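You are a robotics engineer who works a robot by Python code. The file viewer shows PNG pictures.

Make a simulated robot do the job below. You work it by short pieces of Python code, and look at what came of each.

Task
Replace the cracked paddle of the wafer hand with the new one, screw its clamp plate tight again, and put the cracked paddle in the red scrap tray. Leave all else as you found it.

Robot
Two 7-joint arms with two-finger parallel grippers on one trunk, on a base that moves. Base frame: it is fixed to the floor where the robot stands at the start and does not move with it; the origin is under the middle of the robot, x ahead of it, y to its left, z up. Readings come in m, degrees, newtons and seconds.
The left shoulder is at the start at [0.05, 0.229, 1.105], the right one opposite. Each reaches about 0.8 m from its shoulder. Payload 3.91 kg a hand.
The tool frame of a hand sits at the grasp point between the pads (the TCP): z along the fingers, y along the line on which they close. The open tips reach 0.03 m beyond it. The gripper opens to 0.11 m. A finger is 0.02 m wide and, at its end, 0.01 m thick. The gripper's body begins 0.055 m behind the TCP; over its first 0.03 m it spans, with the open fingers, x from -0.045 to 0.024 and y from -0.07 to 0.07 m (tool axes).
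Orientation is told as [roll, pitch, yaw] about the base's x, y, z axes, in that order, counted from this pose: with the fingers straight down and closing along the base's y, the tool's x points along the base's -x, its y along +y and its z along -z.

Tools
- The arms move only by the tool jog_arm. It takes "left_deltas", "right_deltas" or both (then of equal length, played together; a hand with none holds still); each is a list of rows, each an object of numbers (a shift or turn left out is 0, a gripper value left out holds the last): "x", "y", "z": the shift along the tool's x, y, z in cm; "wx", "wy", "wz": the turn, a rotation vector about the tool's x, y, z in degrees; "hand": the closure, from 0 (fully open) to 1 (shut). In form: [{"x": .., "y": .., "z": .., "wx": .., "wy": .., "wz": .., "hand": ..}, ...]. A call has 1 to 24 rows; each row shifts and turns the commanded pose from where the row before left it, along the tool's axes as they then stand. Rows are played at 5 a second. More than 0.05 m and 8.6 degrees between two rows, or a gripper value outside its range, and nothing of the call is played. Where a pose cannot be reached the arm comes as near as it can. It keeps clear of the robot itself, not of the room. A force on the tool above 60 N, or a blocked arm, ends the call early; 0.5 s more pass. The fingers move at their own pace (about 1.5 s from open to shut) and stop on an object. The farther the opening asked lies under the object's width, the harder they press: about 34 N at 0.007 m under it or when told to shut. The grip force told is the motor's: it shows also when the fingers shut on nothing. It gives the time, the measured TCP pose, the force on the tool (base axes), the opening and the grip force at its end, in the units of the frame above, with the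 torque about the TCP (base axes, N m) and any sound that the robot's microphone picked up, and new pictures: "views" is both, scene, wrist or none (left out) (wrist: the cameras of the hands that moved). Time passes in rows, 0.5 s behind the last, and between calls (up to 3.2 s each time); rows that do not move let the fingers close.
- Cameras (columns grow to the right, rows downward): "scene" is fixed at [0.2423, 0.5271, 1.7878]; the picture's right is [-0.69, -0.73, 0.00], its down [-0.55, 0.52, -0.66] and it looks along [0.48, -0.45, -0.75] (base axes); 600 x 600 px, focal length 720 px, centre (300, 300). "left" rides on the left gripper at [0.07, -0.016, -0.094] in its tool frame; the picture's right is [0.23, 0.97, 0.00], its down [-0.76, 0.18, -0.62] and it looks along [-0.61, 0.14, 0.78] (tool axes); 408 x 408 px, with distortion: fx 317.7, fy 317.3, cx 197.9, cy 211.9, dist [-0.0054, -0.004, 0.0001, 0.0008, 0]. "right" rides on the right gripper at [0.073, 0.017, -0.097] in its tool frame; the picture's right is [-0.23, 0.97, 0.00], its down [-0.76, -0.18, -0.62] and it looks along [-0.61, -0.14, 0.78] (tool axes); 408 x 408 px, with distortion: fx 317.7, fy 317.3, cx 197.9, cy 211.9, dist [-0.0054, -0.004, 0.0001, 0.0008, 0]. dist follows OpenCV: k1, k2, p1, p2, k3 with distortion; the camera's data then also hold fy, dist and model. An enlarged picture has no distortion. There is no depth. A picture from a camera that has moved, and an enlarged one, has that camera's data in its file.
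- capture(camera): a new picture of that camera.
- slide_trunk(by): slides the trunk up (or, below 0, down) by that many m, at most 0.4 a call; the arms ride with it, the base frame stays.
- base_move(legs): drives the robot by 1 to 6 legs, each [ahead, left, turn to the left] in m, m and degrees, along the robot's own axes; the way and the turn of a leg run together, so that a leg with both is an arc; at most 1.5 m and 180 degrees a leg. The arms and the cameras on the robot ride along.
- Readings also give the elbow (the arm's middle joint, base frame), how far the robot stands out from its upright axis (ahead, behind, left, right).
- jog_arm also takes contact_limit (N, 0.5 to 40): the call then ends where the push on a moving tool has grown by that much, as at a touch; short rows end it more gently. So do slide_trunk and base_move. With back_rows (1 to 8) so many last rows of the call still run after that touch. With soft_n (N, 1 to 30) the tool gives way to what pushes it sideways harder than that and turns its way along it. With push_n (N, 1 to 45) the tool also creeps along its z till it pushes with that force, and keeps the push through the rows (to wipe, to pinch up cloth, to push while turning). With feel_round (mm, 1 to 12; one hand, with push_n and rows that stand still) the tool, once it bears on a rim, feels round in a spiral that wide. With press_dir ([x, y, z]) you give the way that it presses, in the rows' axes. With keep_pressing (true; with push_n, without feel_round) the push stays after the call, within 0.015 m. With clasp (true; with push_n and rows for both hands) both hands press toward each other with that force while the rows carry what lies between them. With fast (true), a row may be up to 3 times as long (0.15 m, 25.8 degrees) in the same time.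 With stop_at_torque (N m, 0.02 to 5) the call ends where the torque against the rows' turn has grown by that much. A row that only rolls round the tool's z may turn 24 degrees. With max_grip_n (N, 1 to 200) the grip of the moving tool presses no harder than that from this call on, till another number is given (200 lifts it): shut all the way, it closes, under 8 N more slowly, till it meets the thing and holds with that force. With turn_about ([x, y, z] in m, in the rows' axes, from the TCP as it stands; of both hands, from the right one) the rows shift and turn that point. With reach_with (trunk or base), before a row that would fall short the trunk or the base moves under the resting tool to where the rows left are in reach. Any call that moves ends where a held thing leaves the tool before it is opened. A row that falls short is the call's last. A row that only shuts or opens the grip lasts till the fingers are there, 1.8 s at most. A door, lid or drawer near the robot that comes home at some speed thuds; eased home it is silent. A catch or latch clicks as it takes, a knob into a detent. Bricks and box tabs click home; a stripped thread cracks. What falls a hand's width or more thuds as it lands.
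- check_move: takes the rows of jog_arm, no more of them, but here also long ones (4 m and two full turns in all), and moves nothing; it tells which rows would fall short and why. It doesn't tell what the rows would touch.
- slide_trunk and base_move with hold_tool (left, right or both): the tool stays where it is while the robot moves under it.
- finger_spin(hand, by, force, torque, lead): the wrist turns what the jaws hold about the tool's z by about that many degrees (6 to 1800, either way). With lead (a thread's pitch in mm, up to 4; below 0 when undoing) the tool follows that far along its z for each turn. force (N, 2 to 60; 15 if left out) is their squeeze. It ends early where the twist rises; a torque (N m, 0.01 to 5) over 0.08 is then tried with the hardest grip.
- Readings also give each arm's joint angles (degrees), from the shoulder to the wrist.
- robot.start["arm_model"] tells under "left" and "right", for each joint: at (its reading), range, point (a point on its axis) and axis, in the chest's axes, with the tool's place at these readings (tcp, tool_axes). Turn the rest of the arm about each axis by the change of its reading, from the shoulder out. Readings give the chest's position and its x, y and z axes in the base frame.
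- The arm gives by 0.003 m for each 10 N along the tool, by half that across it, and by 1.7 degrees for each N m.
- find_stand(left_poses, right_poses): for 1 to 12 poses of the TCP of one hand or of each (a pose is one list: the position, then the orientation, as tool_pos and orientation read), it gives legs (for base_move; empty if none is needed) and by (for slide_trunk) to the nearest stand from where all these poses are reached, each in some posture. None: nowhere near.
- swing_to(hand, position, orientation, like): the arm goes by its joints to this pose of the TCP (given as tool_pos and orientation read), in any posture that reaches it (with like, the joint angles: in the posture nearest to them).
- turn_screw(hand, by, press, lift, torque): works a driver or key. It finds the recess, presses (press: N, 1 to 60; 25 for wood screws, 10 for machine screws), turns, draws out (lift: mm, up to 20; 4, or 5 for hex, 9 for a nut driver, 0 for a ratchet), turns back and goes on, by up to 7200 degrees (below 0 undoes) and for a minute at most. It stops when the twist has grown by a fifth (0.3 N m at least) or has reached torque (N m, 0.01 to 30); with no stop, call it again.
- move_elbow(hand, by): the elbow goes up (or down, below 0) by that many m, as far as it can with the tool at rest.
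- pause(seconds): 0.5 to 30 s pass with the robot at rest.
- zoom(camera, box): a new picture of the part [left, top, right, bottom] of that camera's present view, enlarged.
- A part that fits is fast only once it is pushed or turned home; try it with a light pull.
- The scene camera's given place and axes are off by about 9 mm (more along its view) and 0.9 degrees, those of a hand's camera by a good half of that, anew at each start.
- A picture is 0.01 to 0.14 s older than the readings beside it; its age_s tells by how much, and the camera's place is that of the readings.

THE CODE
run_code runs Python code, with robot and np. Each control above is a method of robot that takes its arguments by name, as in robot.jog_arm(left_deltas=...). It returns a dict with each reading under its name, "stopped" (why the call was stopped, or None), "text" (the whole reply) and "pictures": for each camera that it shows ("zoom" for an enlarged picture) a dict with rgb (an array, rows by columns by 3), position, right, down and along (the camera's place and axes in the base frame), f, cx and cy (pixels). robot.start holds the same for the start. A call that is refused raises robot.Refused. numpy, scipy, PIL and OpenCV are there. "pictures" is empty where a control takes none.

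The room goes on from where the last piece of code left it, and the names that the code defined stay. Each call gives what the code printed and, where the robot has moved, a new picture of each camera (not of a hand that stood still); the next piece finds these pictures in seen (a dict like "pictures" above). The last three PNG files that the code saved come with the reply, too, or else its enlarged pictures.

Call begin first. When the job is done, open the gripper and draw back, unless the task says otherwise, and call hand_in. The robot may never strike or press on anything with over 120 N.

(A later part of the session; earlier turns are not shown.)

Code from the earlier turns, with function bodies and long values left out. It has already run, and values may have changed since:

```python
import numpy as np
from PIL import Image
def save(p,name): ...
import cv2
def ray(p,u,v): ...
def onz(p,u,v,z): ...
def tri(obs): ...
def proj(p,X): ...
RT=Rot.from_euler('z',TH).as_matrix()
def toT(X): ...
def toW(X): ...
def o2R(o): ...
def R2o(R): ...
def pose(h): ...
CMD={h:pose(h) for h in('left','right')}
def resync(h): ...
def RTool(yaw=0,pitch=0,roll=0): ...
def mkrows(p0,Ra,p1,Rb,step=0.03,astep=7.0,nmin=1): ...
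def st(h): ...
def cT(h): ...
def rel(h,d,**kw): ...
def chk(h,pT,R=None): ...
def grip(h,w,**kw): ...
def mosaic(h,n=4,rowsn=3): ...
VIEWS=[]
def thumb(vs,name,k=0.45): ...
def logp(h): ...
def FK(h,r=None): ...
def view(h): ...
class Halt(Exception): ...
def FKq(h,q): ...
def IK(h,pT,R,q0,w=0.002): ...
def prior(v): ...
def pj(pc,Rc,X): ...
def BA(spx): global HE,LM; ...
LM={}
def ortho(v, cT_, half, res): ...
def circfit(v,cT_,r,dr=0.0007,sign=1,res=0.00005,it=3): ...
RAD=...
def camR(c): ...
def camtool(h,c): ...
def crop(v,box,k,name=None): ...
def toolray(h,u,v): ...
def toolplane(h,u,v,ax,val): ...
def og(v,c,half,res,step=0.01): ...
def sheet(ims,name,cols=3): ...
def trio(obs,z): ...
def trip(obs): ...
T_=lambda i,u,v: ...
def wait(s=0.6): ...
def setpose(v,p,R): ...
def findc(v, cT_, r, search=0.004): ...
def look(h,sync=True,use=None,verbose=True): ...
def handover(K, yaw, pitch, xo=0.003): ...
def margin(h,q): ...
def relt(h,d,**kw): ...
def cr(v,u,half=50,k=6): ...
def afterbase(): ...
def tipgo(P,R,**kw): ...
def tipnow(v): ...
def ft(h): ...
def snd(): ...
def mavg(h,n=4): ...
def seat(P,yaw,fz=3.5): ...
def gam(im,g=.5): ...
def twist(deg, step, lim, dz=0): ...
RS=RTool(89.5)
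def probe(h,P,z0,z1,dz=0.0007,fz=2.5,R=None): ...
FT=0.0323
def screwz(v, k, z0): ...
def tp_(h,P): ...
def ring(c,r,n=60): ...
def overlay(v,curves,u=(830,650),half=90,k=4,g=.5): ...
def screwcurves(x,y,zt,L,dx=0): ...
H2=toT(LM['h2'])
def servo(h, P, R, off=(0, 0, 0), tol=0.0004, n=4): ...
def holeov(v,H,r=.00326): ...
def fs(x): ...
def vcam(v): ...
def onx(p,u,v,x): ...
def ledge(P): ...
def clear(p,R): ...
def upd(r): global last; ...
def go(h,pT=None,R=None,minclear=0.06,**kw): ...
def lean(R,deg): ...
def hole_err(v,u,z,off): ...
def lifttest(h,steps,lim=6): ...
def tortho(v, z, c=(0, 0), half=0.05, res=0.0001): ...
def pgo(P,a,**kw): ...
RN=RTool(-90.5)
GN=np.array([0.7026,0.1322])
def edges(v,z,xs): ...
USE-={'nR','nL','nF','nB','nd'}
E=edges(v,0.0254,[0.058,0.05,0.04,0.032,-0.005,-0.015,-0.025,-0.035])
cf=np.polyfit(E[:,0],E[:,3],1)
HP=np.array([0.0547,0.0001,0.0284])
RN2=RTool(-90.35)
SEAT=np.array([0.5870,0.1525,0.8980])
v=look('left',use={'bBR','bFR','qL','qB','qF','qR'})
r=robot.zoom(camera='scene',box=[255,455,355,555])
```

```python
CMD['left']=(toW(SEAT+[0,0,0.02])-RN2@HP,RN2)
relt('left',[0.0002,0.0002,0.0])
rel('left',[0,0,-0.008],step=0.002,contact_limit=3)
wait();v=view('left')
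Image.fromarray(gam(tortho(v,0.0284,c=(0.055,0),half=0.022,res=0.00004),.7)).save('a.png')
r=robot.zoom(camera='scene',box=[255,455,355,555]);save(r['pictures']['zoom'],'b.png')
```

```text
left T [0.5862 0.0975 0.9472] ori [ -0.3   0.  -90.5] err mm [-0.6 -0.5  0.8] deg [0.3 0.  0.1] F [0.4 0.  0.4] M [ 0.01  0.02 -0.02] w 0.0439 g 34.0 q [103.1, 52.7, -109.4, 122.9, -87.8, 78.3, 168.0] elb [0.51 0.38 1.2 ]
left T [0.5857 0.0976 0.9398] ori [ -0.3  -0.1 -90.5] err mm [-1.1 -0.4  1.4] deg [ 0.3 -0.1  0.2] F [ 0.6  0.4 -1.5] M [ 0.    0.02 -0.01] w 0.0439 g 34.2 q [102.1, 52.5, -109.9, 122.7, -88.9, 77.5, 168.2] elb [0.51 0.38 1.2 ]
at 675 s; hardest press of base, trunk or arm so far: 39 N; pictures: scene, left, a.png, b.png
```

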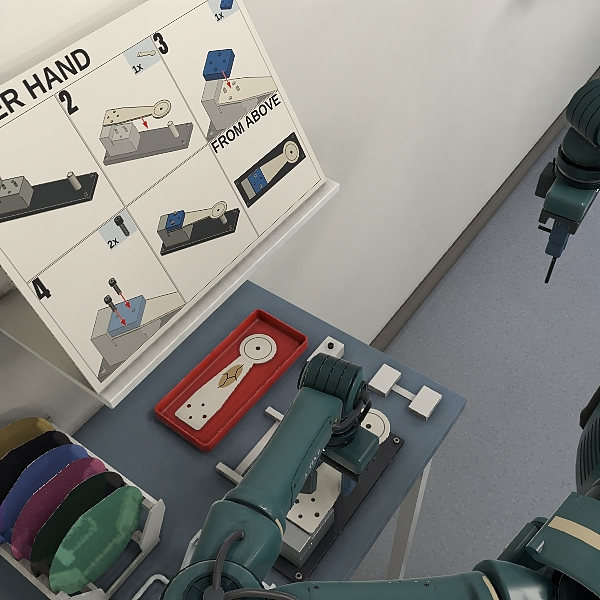

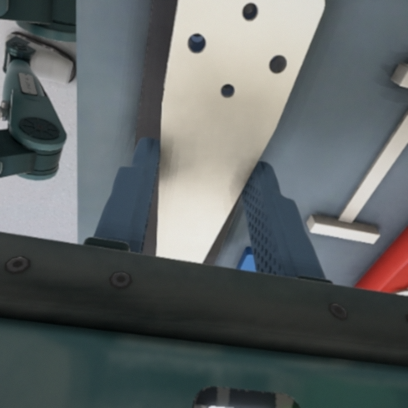

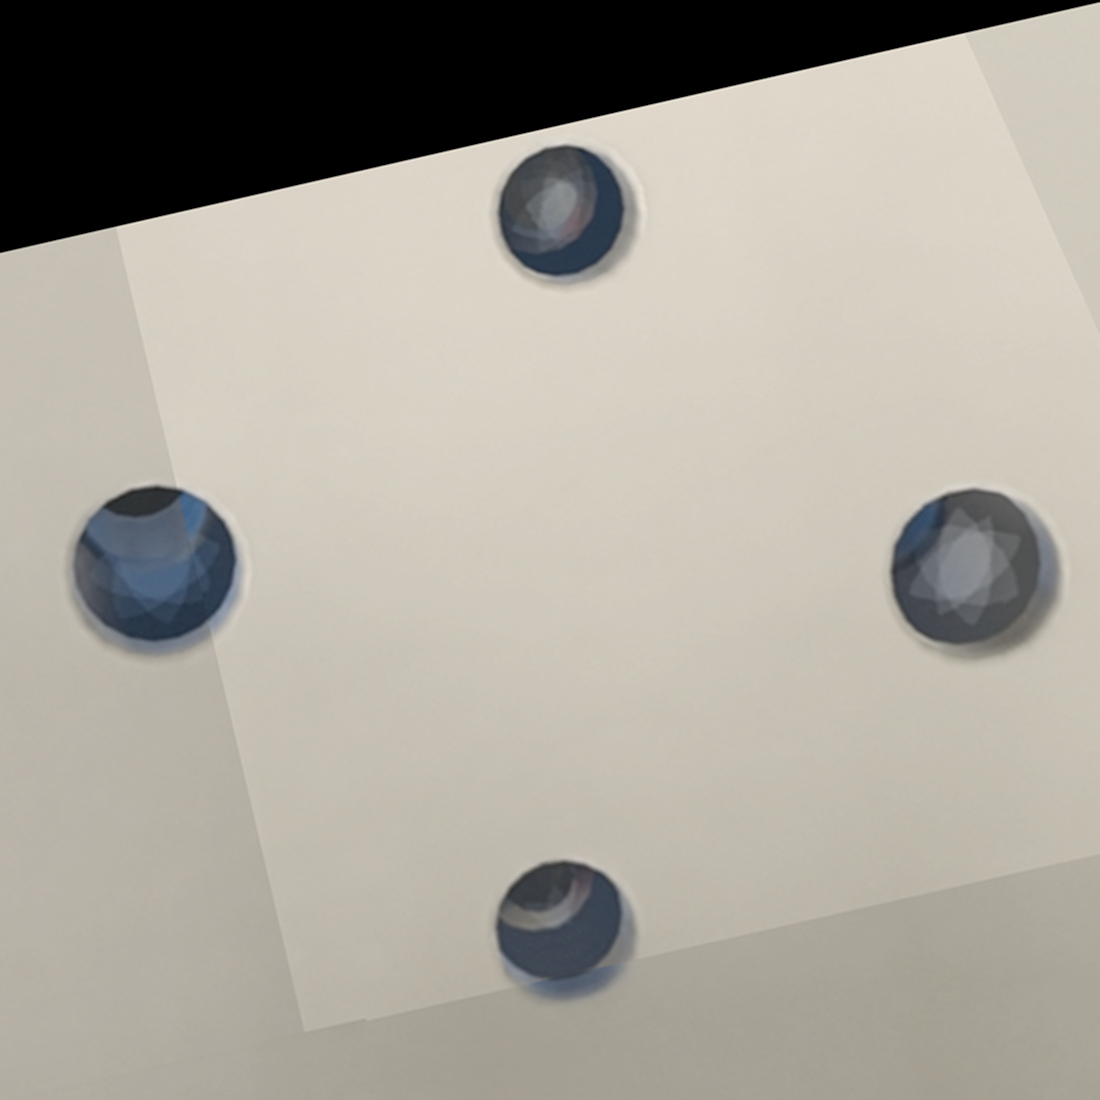

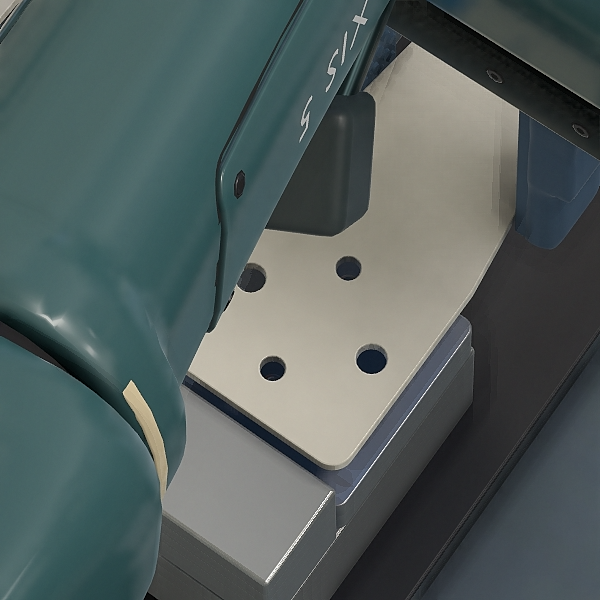

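```python
relt('left',[0.0003,-0.0001,0.0])
p=cT('left')
o=probe('left',p,p[2]-0.0015,0.9235,dz=0.001,fz=0.8)
wait();v=view('left')
Image.fromarray(gam(tortho(v,0.0254,c=(0.055,0),half=0.03,res=0.00006),.7)).save('a.png')
r=robot.zoom(camera='scene',box=[255,455,355,555]);save(r['pictures']['zoom'],'b.png')
```

```text
left T [0.5856 0.0976 0.9396] ori [ -0.3   0.  -90.5] err mm [-1.1 -0.7  1.2] deg [0.3 0.  0.1] F [ 0.3 -1.1 -1.1] M [ 0.02  0.03 -0.03] w 0.0439 g 33.4 q [102.1, 52.5, -109.9, 122.7, -89.0, 77.5, 168.2] elb [0.51 0.38 1.2 ]
0.9369 [ 0.4402  0.2574 -0.88  ] [ 0.03 -0.03 -0.03]
0.9359 [ 0.1447 -0.1417 -0.98  ] [-0.02  0.01  0.03]
0.9349 [-0.1388  0.1201 -0.51  ] [ 0.01  0.02 -0.02]
0.9339 [ 0.0963  0.0722 -0.57  ] [0.02 0.06 0.03]
0.9329 [ 0.0581 -0.2159 -0.25  ] [0.   0.   0.02]
0.9319 [-0.0036  0.0824 -0.95  ] [ 0.01  0.01 -0.01]
0.9309 [ 0.3182  0.1598 -0.95  ] [-0.   -0.02  0.01]
0.9299 [ 0.1055 -0.1337 -1.16  ] [ 0.01 -0.01  0.03]
0.9289 [-0.1656 -0.2622 -0.37  ] [0.   0.02 0.02]
0.9279 [-0.3064 -0.152  -0.9   ] [ 0.   -0.03  0.02]
0.9269 [-0.4471  0.0093 -0.79  ] [-0.   -0.01  0.  ]
0.9259 [ 0.2534 -0.4598 -0.61  ] [0.02 0.01 0.03]
0.9249 [-0.6318 -0.096   2.42  ] [-0.02 -0.08 -0.01]
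at 688 s; hardest press of base, trunk or arm so far: 39 N; pictures: scene, left, a.png, b.png
```

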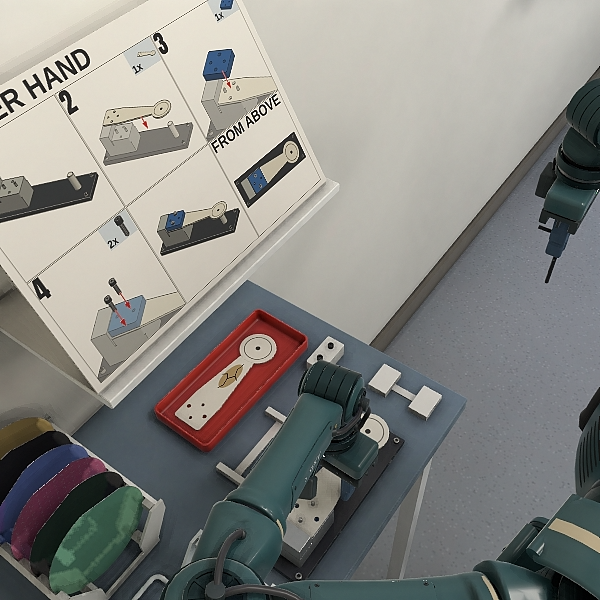

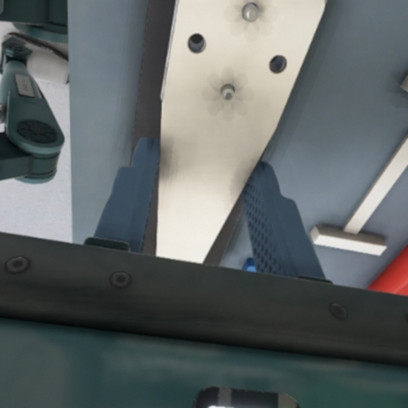

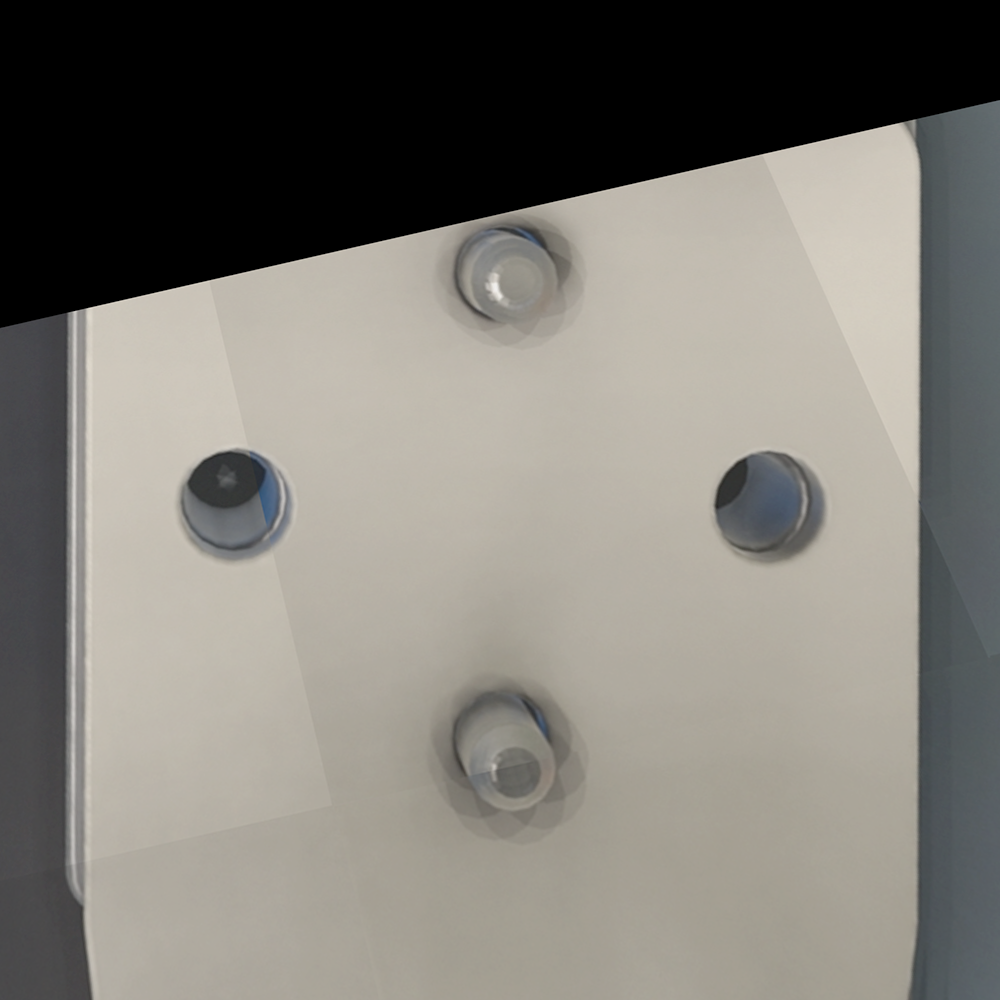

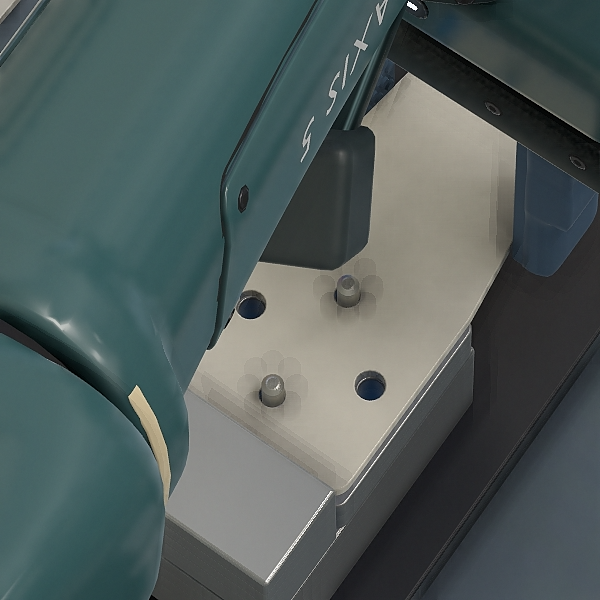

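```python
rel('left',[0,0,0.0005],quiet=True)
grip('left',0.064)
rel('left',[0,0,0.03],step=0.01)
USE-={'tF','tB'}
go('left',(0.60,0.09,1.01),RTool(180))
go('left',(0.62,0.04,1.02),RS)
v=look('left',use={'bBR','bFR','qL','qB','qF','qR','od'})
for k,P,r_ in[('oF',(0.5711,0.1526,0.9007),.00327),('oB',(0.6031,0.1524,0.9007),.00327),('od',toT(LM['od']),.00389)]:
    print(k,findc(v,np.array(P),r_,.002))
Image.fromarray(v['img']).save('a.png')
```

```text
left T [0.5862 0.0971 0.9255] ori [ -0.3   0.  -90.5] err mm [-0.4 -1.2  0.1] deg [0.3 0.  0.1] F [ 0.1 -0.5 -0.2] M [-0.01  0.    0.  ] w 0.0639 g 0.1 q [102.8, 52.0, -112.6, 122.5, -89.7, 75.3, 168.4] elb [0.51 0.38 1.19]
left T [0.5855 0.0978 0.9558] ori [ -0.3  -0.1 -90.5] err mm [-1.2 -0.5  0.4] deg [ 0.3 -0.1  0.2] F [ 0.2 -0.5 -0.4] M [-0.02  0.01  0.02] w 0.0639 g 0.1 q [105.8, 52.7, -109.9, 123.1, -85.6, 78.8, 167.6] elb [0.51 0.38 1.2 ]
left T [0.6004 0.0896 1.0104] ori [ -0.2  -0.4 179.6] err mm [ 0.4 -0.4  0.4] deg [ 0.2 -0.4  0.4] F [-0.1  0.5 -0.1] M [-0.01  0.06  0.01] w 0.0639 g 0.1 q [108.0, 50.9, -102.1, 118.7, -78.7, 86.7, 75.7] elb [0.51 0.37 1.22]
left T [0.622  0.0397 1.0222] ori [ 0.3  0.  89.4] err mm [ 2.  -0.3  2.2] deg [-0.3 -0.   0.1] F [-0.7  0.   0.4] M [ 0.02 -0.   -0.02] w 0.0639 g 0.1 q [103.4, 41.2, -95.7, 110.2, -79.2, 89.4, -12.4] elb [0.54 0.33 1.21]
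view 80 ['bFR', 'od'] rms px 0.18 tool [0.6201 0.0391 1.0201] [ 0.17  0.1  89.49] vs cmd [ 0.15 -0.91  0.07] [-0.1   0.17 -0.01] vs read [-1.6 -0.8 -1.9]
oF (array([0.5712, 0.152 , 0.9007]), np.float64(0.0031953684022722616), 3.958306616744789e-05, 0.9266308546066284)
oB (array([0.6031, 0.1518, 0.9007]), np.float64(0.0031819388000753233), 4.0950199460535686e-05, 0.911055326461792)
od (array([0.5857, 0.0046, 0.9009]), np.float64(0.0038927467682513214), 1.2338103239486742e-05, 0.9836492538452148)
at 697 s; hardest press of base, trunk or arm so far: 39 N; pictures: scene, left, a.png
```

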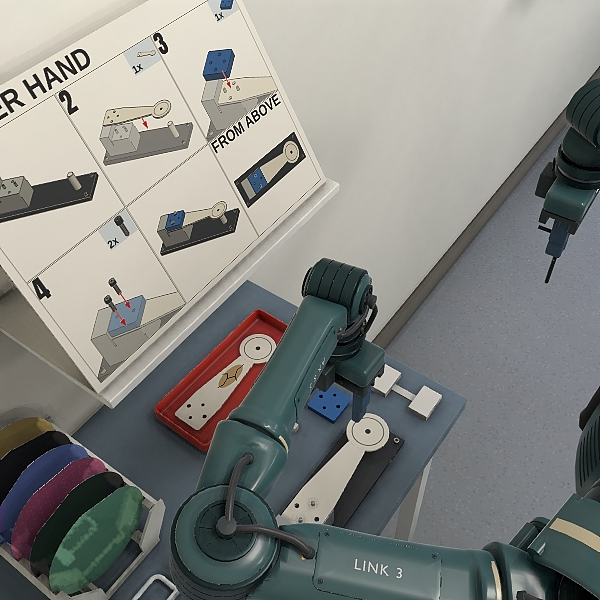

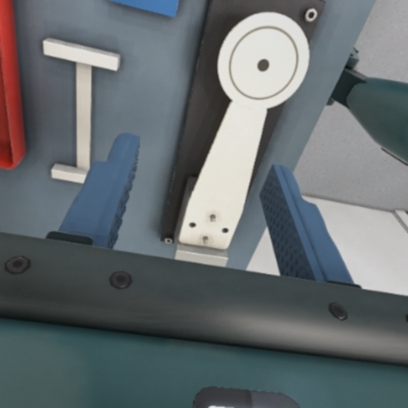

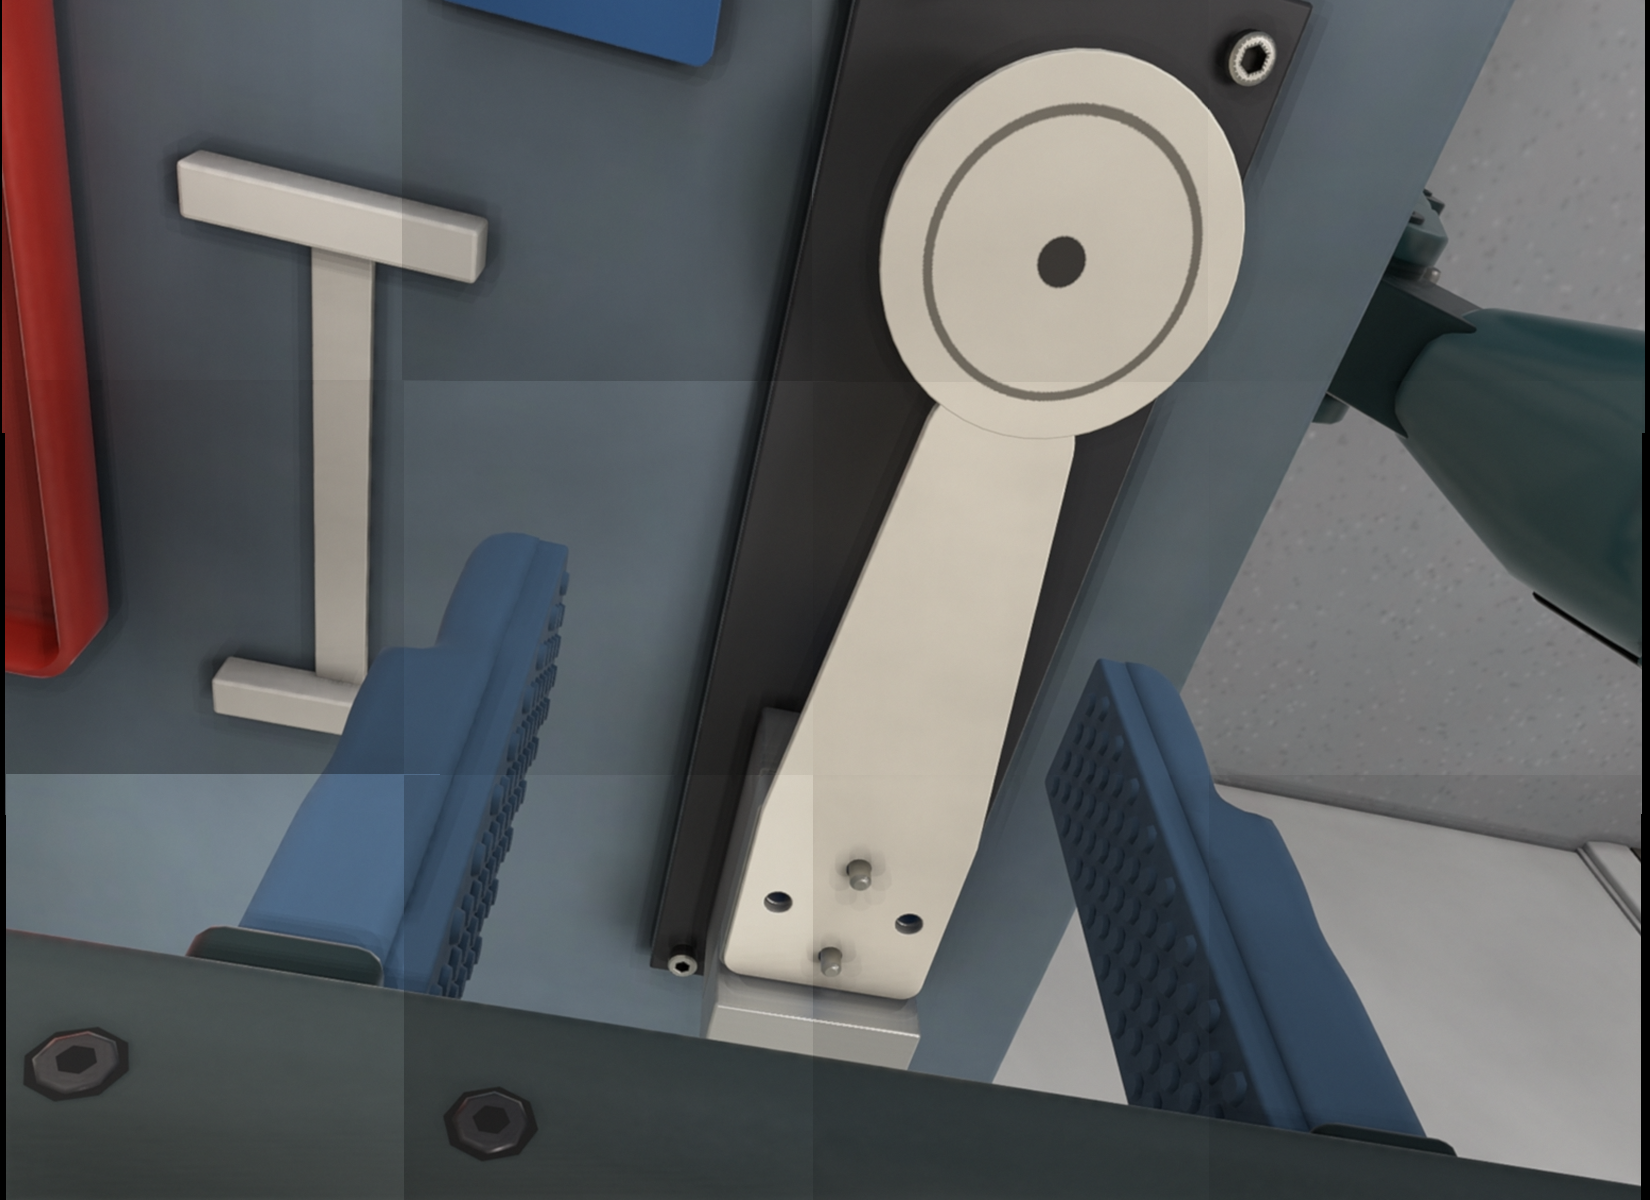

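```python
LM['oF']=toW((0.5711,0.1526,0.9007));LM['oB']=toW((0.6031,0.1524,0.9007));RAD.update(oF=.00326,oB=.00326)
Q=toT(np.mean([LM[k] for k in('qL','qR','qF','qB')],0));print(Q)
USE={'qL','qR','qF','qB','bBR'}
go('left',(0.665,-0.029,0.95),RS)
v=servo('left',(*Q[:2],0.895),RS,tol=.0003,n=3)
CMD['left']=(v['tool'][0],v['tool'][1])
go('left',(*Q[:2],0.8818),RS,step=0.004,contact_limit=4)
v=look('left')
grip('left',0.0,max_grip_n=25);wait();st('left')
lifttest('left',[0.003,0.005])
go('left',(0.665,-0.029,0.95),RS,step=0.015)
go('left',(0.62,0.08,0.97),RS)
go('left',(0.5872,0.185,0.962),RS)
USE={'oF','oB'}
v=look('left')
def tcirc(v,c,r):
    # circle fit on a plane of the tool frame (tool frame mapped so that ortho() can be used)
    t,Qm=HE[v['h']];w=dict(img=v['img'],C=(RT@t,RT@Qm));return findc(w,np.array(c,float),r,.0015)
PH=[tcirc(v,c,r_) for c,r_ in[((.014,0,.024),.00262),((-.014,0,.024),.00262),((0,.016,.024),.00329),((0,-.016,.024),.00329)]]
for x in PH:print(x)
Image.fromarray(gam(v['img'][0:1000,350:1350],.8)).save('a.png')
```

```text
[ 0.6735 -0.0294  0.8578]
left T [ 0.6651 -0.0292  0.9498] ori [ 0.3  0.1 89.4] err mm [ 0.1 -0.2 -0.2] deg [-0.3  0.1  0.1] F [ 0.3  0.6 -0.1] M [-0.01 -0.01 -0.01] w 0.0639 g 0.0 q [95.5, 26.6, -100.1, 93.5, -85.2, 82.1, -14.7] elb [0.57 0.25 1.18]
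servo ['bBR', 'qB', 'qF', 'qL', 'qR'] err mm [-1.06 -0.22  0.6 ] ori [ 0.22  0.09 89.53]
servo ['bBR', 'qB', 'qF', 'qL', 'qR'] err mm [-0.3   0.3  -0.38] ori [ 0.18  0.09 89.48]
servo ['bBR', 'qB', 'qF', 'qL', 'qR'] err mm [ 0.26 -0.54 -0.43] ori [ 0.2   0.09 89.49]
left T [ 0.6747 -0.0293  0.8819] ori [ 0.3  0.1 89.4] err mm [1.2 0.1 0.1] deg [-0.3  0.1  0.1] F [-0.7  0.   0.2] M [0.02 0.02 0.03] w 0.0639 g 0.0 q [88.7, 24.9, -103.3, 89.1, -90.7, 76.1, -16.3] elb [0.57 0.24 1.14]
view 84 ['qB', 'qF', 'qL', 'qR'] rms px 0.20 tool [ 0.6737 -0.0299  0.8824] [ 0.34  0.15 89.42] vs cmd [ 0.16 -0.57  0.58] [-0.14  0.34 -0.08] vs read [-0.9 -0.6  0.4]
left T [ 0.6744 -0.0294  0.882 ] ori [-0.1  0.  89.5] err mm [ 0.7  0.5 -0.4] deg [ 0.1  0.  -0. ] F [0.3 0.3 0.5] M [-0.03  0.01  0.  ] w 0.0495 g 23.2 q [88.8, 24.8, -103.4, 89.4, -91.1, 76.1, -15.8] elb [0.58 0.24 1.15]
left T [ 0.6745 -0.0294  0.882 ] ori [-0.1  0.  89.5] err mm [ 0.8  0.6 -0.4] deg [ 0.1  0.  -0. ] F [0.1 0.3 0. ] M [ 0.    0.01 -0.04] w 0.0498 g 22.3 q [88.8, 24.8, -103.4, 89.4, -91.1, 76.1, -15.8] elb [0.58 0.24 1.15]
0.8854 [-0.2 -0.3 -0.7] [0.01 0.03 0.01] 0.0498
0.8904 [-0.2 -0.3 -0.4] [ 0.01 -0.02 -0.02] 0.0498
left T [ 0.6655 -0.0277  0.9491] ori [-0.1  0.  89.5] err mm [ 0.5  1.3 -0.9] deg [ 0.1  0.  -0. ] F [-0.3 -0.8  0.3] M [-0.02  0.    0.01] w 0.0498 g 21.8 q [94.9, 26.9, -99.4, 93.8, -86.2, 82.6, -14.3] elb [0.57 0.26 1.18]
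left T [0.6212 0.0835 0.9696] ori [-0.1  0.1 89.5] err mm [ 1.2  3.5 -0.4] deg [ 0.1  0.1 -0. ] F [ 0.3  0.6 -0.9] M [-0.01  0.    0.  ] w 0.0498 g 22.3 q [98.7, 49.0, -100.1, 114.9, -86.4, 84.4, -15.5] elb [0.52 0.37 1.19]
left T [0.5879 0.1877 0.9609] ori [-0.1  0.  89.4] err mm [ 0.7  2.7 -1.1] deg [0.1 0.  0.1] F [-0.2  0.4 -0.6] M [-0.04  0.01  0.02] w 0.0498 g 21.8 q [98.3, 71.2, -100.6, 125.6, -89.6, 86.2, -26.5] elb [0.44 0.45 1.17]
view 85 ['oB', 'oF'] rms px 0.12 tool [0.5881 0.1864 0.9614] [-0.13 -0.   89.59] vs cmd [ 0.87  1.44 -0.56] [ 0.   -0.13  0.09] vs read [-0.  -1.1  0.8]
(array([ 0.0138, -0.0001,  0.024 ]), np.float64(0.0027165453410479845), 2.6135958643765308e-05, 0.8401138782501221)
(array([-0.0141, -0.0002,  0.024 ]), np.float64(0.002680819306960244), 2.268452958976493e-05, 0.8825135827064514)
(array([-0.0002,  0.0157,  0.024 ]), np.float64(0.0032746032465561536), 3.868991397010149e-05, 0.7480874061584473)
(array([-0.0001, -0.0161,  0.024 ]), np.float64(0.003289990848843403), 1.9269485714441305e-05, 0.8952159285545349)
at 712 s; hardest press of base, trunk or arm so far: 39 N; pictures: scene, left, a.png
```

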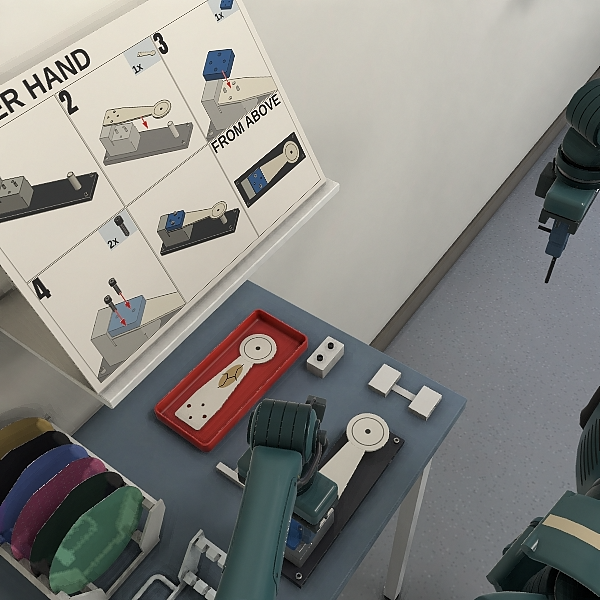

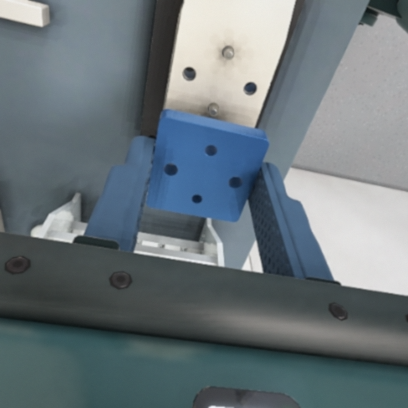

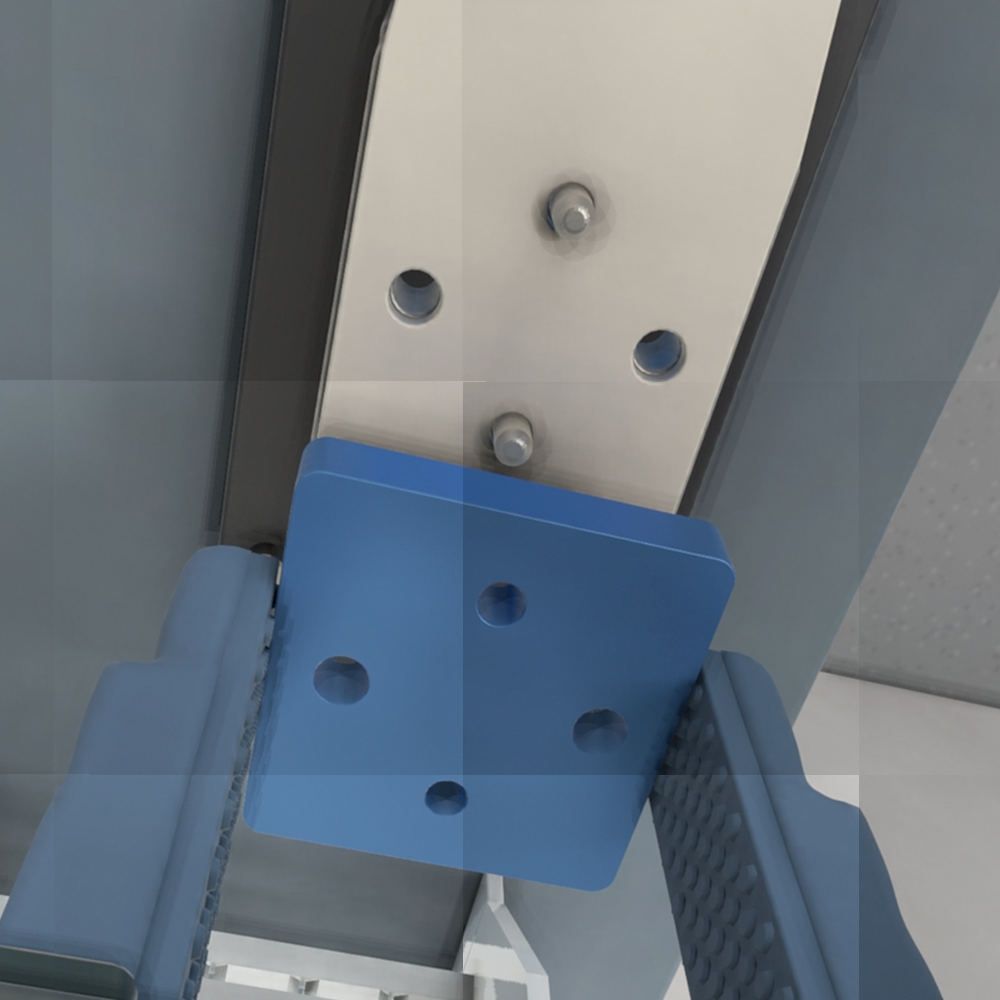

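```python
PT=np.array([-0.00015,-0.0002,0.034])
go('left',np.array([0.5871,0.15255,0.9135])-toT(RS@PT),RS,step=0.008)
wait();v=view('left')
def padedges(v,z):
    im=np.log(tortho(v,z,c=(0.05,0),half=0.04).astype(float)[...,0]+10);out=[]
    for x in np.arange(0.040,0.072,0.004):
        i=int((0.09-x)/0.0001);row=im[i-2:i+3].mean(0);g=row[4:]-row[:-4]
        w=25-(x-0.025)*1000*0.121;a=int(400-w*10);b=int(400+w*10)
        l=np.argmax(g[a-25:a+25])+a-25+2;r_=np.argmin(g[b-25:b+25])+b-25+2;out.append((x*1000,(l+.5)*.1-40,(r_+.5)*.1-40,((l+r_)/2+.5)*.1-40,(r_-l)*.1))
    return np.array(out)
print(padedges(v,cT('left')[2]-0.9007))
print(padedges(VIEWS[55],0.9344-0.9007))
sheet([gam(tortho(v,cT('left')[2]-0.9007,c=(0.02,0),half=0.04,res=0.0001),.7),gam(tortho(VIEWS[55],0.0337,c=(0.02,0),half=0.04,res=0.0001),.7)],'a.png',2)
r=robot.zoom(camera='scene',box=[255,455,355,555]);save(r['pictures']['zoom'],'b.png')
```

```text
left T [0.5863 0.1528 0.9469] ori [-0.1  0.  89.5] err mm [-0.6  0.4 -0.6] deg [ 0.1  0.  -0. ] F [-0.5  0.7 -0.9] M [0.05 0.02 0.  ] w 0.0498 g 22.2 q [99.8, 64.4, -104.3, 125.4, -89.9, 83.2, -20.1] elb [0.47 0.43 1.17]
[[ 40.   -23.65  22.65  -0.5   46.3 ]
 [ 44.   -23.15  22.15  -0.5   45.3 ]
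 [ 48.   -22.75  21.65  -0.55  44.4 ]
 [ 52.   -22.15  21.15  -0.5   43.3 ]
 [ 56.   -21.65  20.65  -0.5   42.3 ]
 [ 60.   -21.25  20.25  -0.5   41.5 ]
 [ 64.   -20.75  19.75  -0.5   40.5 ]
 [ 68.   -22.05  19.25  -1.4   41.3 ]]
[[ 40.   -23.05  23.25   0.1   46.3 ]
 [ 44.   -22.55  22.75   0.1   45.3 ]
 [ 48.   -22.15  22.25   0.05  44.4 ]
 [ 52.   -21.55  21.85   0.15  43.4 ]
 [ 56.   -21.05  21.35   0.15  42.4 ]
 [ 60.   -20.55  20.85   0.15  41.4 ]
 [ 64.   -20.05  20.35   0.15  40.4 ]
 [ 68.   -22.05  19.85  -1.1   41.9 ]]
at 714 s; hardest press of base, trunk or arm so far: 39 N; pictures: scene, left, a.png, b.png
```

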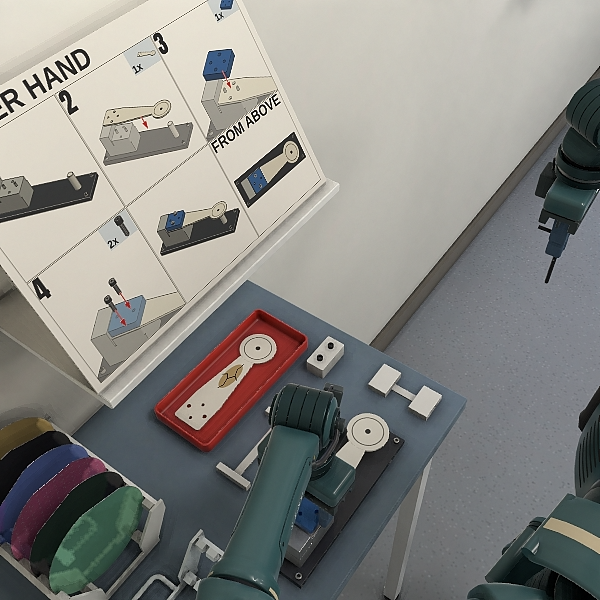

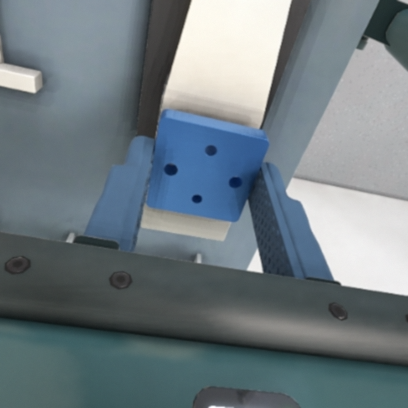

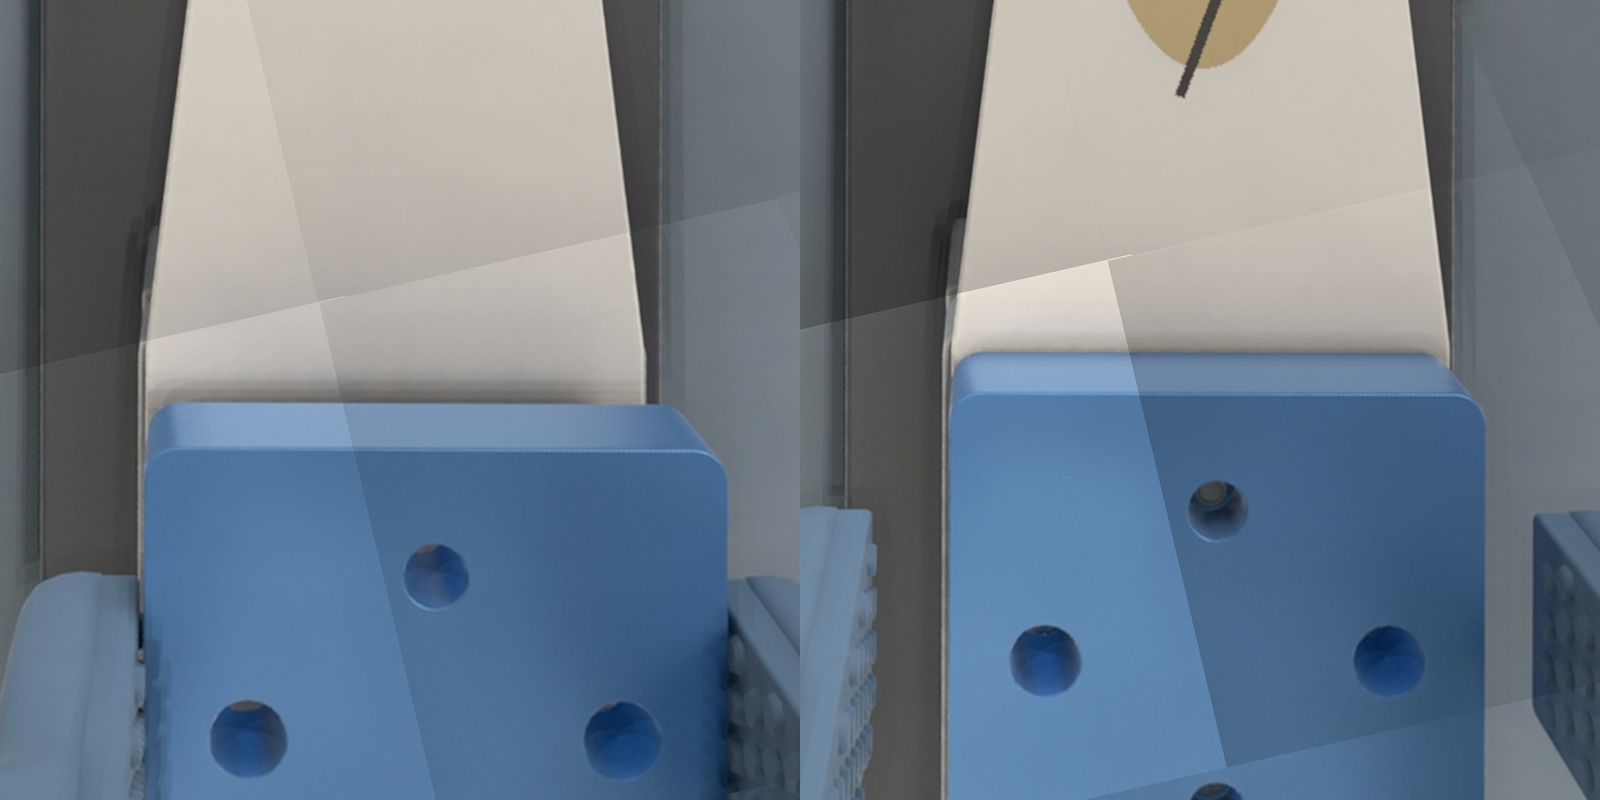

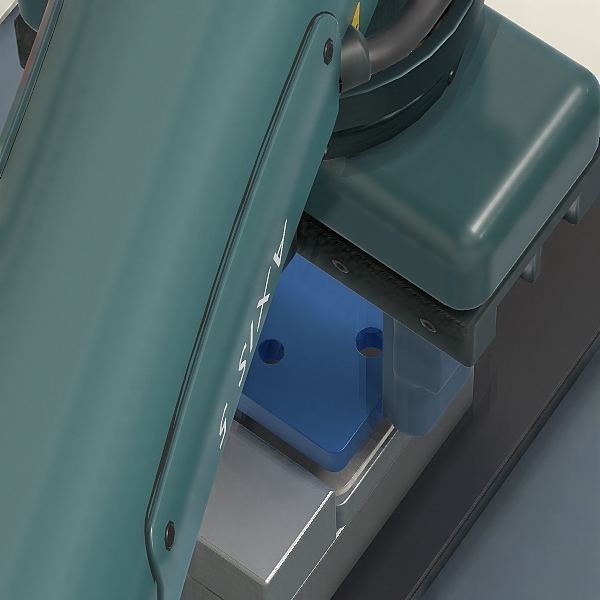

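```python
relt('left',[0,-0.00035,0])
p=cT('left')
o=probe('left',p,p[2]-0.0015,0.932,dz=0.001,fz=1.2)
wait();v=view('left')
Image.fromarray(gam(v['img'][200:1000,350:1350],.8)).save('a.png')
```

```text
left T [0.5861 0.1532 0.9468] ori [-0.1  0.  89.5] err mm [-1.1  0.8 -0.7] deg [ 0.1  0.  -0. ] F [ 0.6 -1.  -2. ] M [-0.01  0.   -0.02] w 0.0498 g 22.2 q [99.8, 64.4, -104.3, 125.5, -89.9, 83.2, -20.2] elb [0.47 0.43 1.17]
0.946 [-0.3053  0.205  -0.84  ] [ 0.02  0.02 -0.02]
0.945 [ 0.132  -0.4044 -0.66  ] [ 0.02  0.02 -0.02]
0.944 [ 0.017   0.3843 -0.65  ] [0.   0.02 0.06]
0.943 [ 0.0507 -0.1021 -0.62  ] [0.01 0.01 0.  ]
0.942 [-0.2742  0.1068 -0.39  ] [ 0.   -0.03  0.02]
0.941 [-0.3031 -0.3363 -0.69  ] [ 0.02 -0.   -0.02]
0.94 [-0.0305  0.2511 -0.7   ] [0.   0.01 0.01]
0.939 [-0.3609 -0.0184 -0.38  ] [-0.02 -0.02  0.  ]
0.938 [-0.0254  0.0256 -0.58  ] [-0.02 -0.02  0.  ]
0.937 [-0.2151  0.1968 -0.3   ] [-0.04 -0.   -0.03]
0.936 [-0.3616 -0.2224 -0.42  ] [ 0.    0.06 -0.01]
0.935 [ 0.4408 -0.1407 -0.63  ] [-0.02 -0.04  0.01]
0.934 [-0.2701  0.1774  2.4   ] [-0.03  0.07 -0.02]
at 728 s; hardest press of base, trunk or arm so far: 39 N; pictures: scene, left, a.png
```

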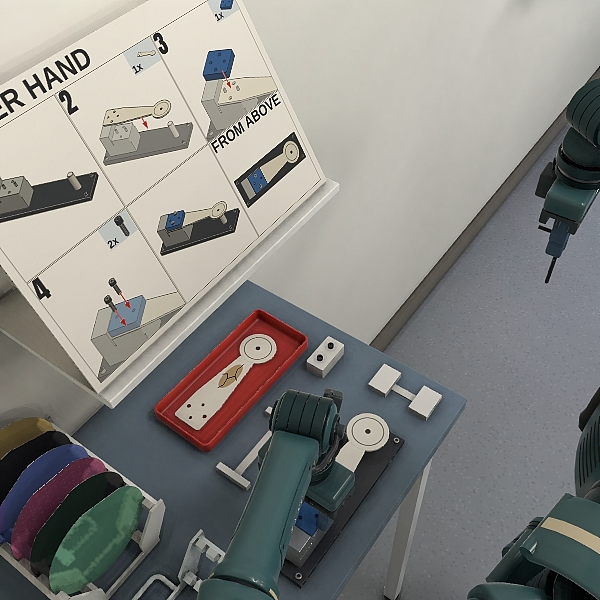

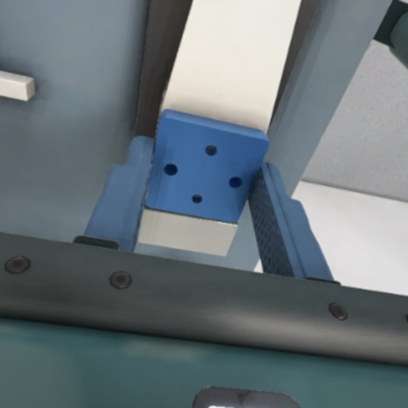

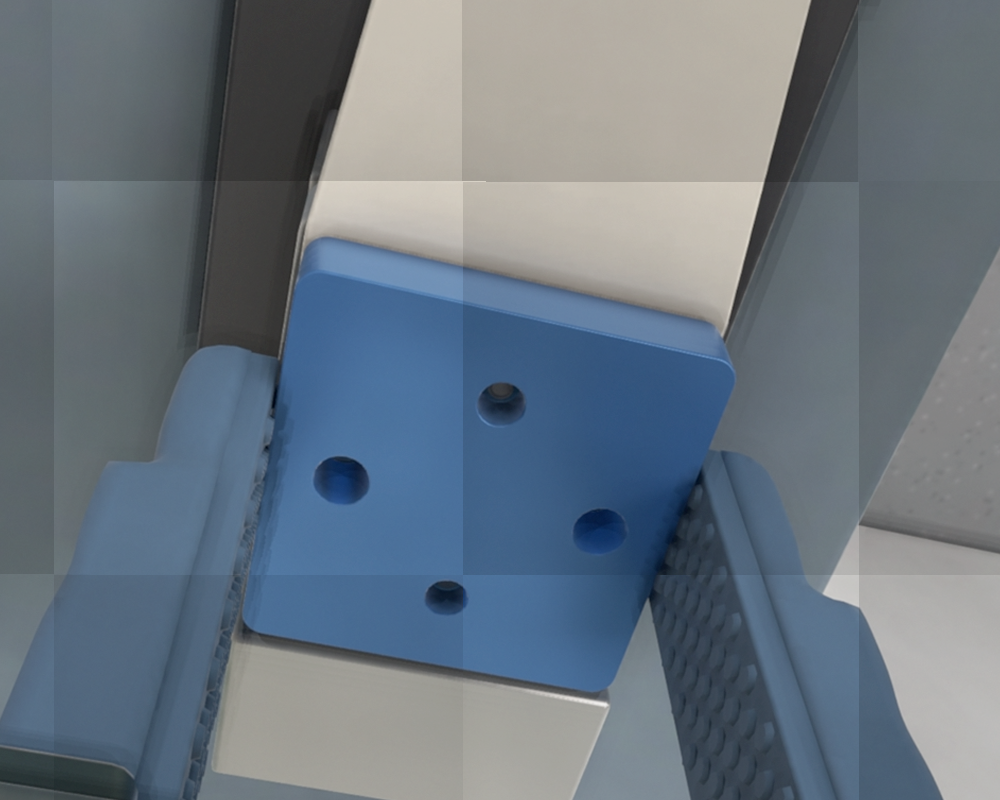

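```python
rel('left',[0,0,0.0006],quiet=True)
grip('left',0.064)
rel('left',[0,0,0.03],step=0.01)
USE={'dL','dR','pF','pB','bFR','bBR','od'}
v=look('left')
rel('left',[0,0,0.02]);grip('left',0.018)
def blobfit(v,zt,c0=(0,0)):
    # silhouette of a screw head (top at tool z = zt) against a bright ground -> x, y in the tool frame
    u=tp_('left',np.array([*c0,zt+.003]))[0];b=(int(u[0])-75,int(u[1])-85)
    g=v['img'][b[1]:b[1]+170,b[0]:b[0]+150].astype(np.float32).max(2);g=cv2.GaussianBlur(np.log(g+15),(0,0),1)
    gx=cv2.Sobel(g,cv2.CV_32F,1,0);gy=cv2.Sobel(g,cv2.CV_32F,0,1)
    def sil(x,y):
        P=np.vstack([tp_('left',ring((x,y,zt+.0004),.00485,90)),tp_('left',ring((x,y,zt+.0058),.005,90))]).astype(np.float32)
        return cv2.convexHull(P)[:,0]
    best=(-9,)
    for x in np.arange(c0[0]-.0025,c0[0]+.0025,.0001):
        for y in np.arange(c0[1]-.0025,c0[1]+.0025,.0001):
            P=sil(x,y);n=P-P.mean(0);n/=np.linalg.norm(n,axis=1)[:,None];q=(P-np.array(b)-.5).astype(np.float32)
            s=(cv2.remap(gx,q[:,:1],q[:,1:],1)[:,0]*n[:,0]+cv2.remap(gy,q[:,:1],q[:,1:],1)[:,0]*n[:,1]).mean()
            if s>best[0]:best=(s,x,y)
    return np.array(best[1:]),best[0],overlay(v,[(sil(*best[1:]),(255,0,0))],u=u,half=70,k=4,g=.7)
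def toholder(H):
    go('left',(0.64,0.0,0.98),RS)
    go('left',(0.665,H[1],0.925),lean(RS,3))
    v=look('left',use={'bFR','bBR','od'})
    Rl=lean(RS,3)
    go('left',H+[0,0,0.013]-toT(Rl@[0,0,FT]),Rl,step=0.012,minclear=0.05)
    go('left',H+[0,0,0.003+FT],RS,step=0.003,astep=1,minclear=0.05,contact_limit=4)
    o=probe('left',H,H[2]+FT+0.0016,H[2]+FT-0.002,dz=0.0006,fz=1.2)
    z0=o[-1][0]+o[-1][1][2]*0.0003
    go('left',(*H[:2],z0+0.0008),RS,minclear=0.05,quiet=True)
    wait();v=view('left');c,s,im=blobfit(v,FT+0.0008-0.006);print('screw in tool frame',c*1000,s)
    return c,im
c,im=toholder(H2);sheet([im],'a.png',1)
```

```text
left T [0.5874 0.1526 0.9355] ori [-0.1  0.  89.5] err mm [0.2 0.2 0.9] deg [ 0.1  0.  -0. ] F [ 0.5  0.4 -0.3] M [-0.03  0.04 -0.02] w 0.0648 g 0.1 q [98.1, 64.2, -105.0, 125.2, -91.7, 81.7, -20.0] elb [0.47 0.43 1.17]
left T [0.5871 0.153  0.9641] ori [-0.1  0.  89.5] err mm [-0.2  0.6 -0.5] deg [ 0.1  0.  -0. ] F [-0.1  0.   0. ] M [ 0.02 -0.01  0.01] w 0.0648 g 0.1 q [101.1, 64.6, -102.1, 125.5, -87.5, 85.6, -20.3] elb [0.47 0.43 1.18]
view 88 ['dL', 'dR', 'pB', 'pF'] rms px 0.23 tool [0.5868 0.1519 0.965 ] [-0.15 -0.01 89.66] vs cmd [-0.41 -0.46  0.41] [ 0.01 -0.15  0.16] vs read [-0.5 -0.9  1.2]
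left T [0.5853 0.1531 0.9854] ori [-0.1  0.  89.5] err mm [-1.6  1.2  0.4] deg [ 0.1  0.  -0. ] F [ 0.1 -1.5 -0.2] M [0.02 0.01 0.02] w 0.0648 g 0.1 q [103.0, 64.6, -100.2, 125.4, -84.7, 88.1, -20.5] elb [0.46 0.43 1.18]
left T [0.5856 0.153  0.9853] ori [-0.1  0.  89.5] err mm [-1.3  1.1  0.3] deg [ 0.1  0.  -0. ] F [ 0.2 -1.2 -0.1] M [-0.01 -0.02  0.01] w 0.0185 g 0.0 q [103.0, 64.6, -100.2, 125.3, -84.7, 88.1, -20.5] elb [0.46 0.43 1.18]
left T [0.6401 0.0008 0.9795] ori [ 0.   0.  89.5] err mm [ 0.1  0.8 -0.5] deg [ 0.  0. -0.] F [ 0.2 -0.6 -0.5] M [-0.01  0.   -0.01] w 0.0185 g 0.1 q [99.7, 33.1, -98.7, 103.0, -82.9, 85.0, -11.6] elb [0.56 0.29 1.19]
left T [ 0.6642 -0.0775  0.9234] ori [-3.  -0.2 89.6] err mm [-0.8  1.2 -1.6] deg [-0.  -0.2 -0.1] F [-1.2 -0.1  0.5] M [ 0.   -0.03 -0.01] w 0.0185 g 0.0 q [93.2, 17.8, -101.9, 88.3, -89.6, 78.9, -10.1] elb [0.58 0.21 1.17]
view 89 ['bFR'] rms px 0.01 tool [ 0.6643 -0.0787  0.9245] [-3.   -0.09 89.62] vs cmd [-0.66 -0.02 -0.52] [ 0.06 -0.    0.12] vs read [-0.2 -1.5  0.1]
left T [ 0.7232 -0.0783  0.9168] ori [-2.9  0.  89.5] err mm [ 0.1  0.4 -0.2] deg [-0.1  0.  -0. ] F [-0.5  0.   0.3] M [-0.   -0.01 -0.01] w 0.0185 g 0.1 q [91.1, 14.1, -101.2, 72.7, -88.5, 78.9, -22.0] elb [0.58 0.19 1.16]
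left T [ 0.7229 -0.0776  0.9066] ori [ 0.   0.2 89.5] err mm [-1.9  1.1 -0.5] deg [ 0.   0.2 -0. ] F [1.3 0.7 0. ] M [-0.01  0.   -0.01] w 0.0185 g 0.0 q [89.4, 13.2, -100.7, 69.0, -86.5, 79.6, -25.1] elb [0.58 0.18 1.15]
0.9057 [-0.3021 -0.0304 -0.1   ] [-0.04 -0.   -0.03]
0.9051 [ 0.0977 -0.1219 -0.02  ] [-0.01 -0.04 -0.01]
0.9045 [-0.339   0.0894  0.1   ] [-0.01  0.02  0.03]
0.9039 [0.3991 0.3066 1.83  ] [-0.01  0.02  0.01]
screw in tool frame [-0.  -1.3] 0.8959419
at 744 s; hardest press of base, trunk or arm so far: 39 N; pictures: scene, left, a.png
```

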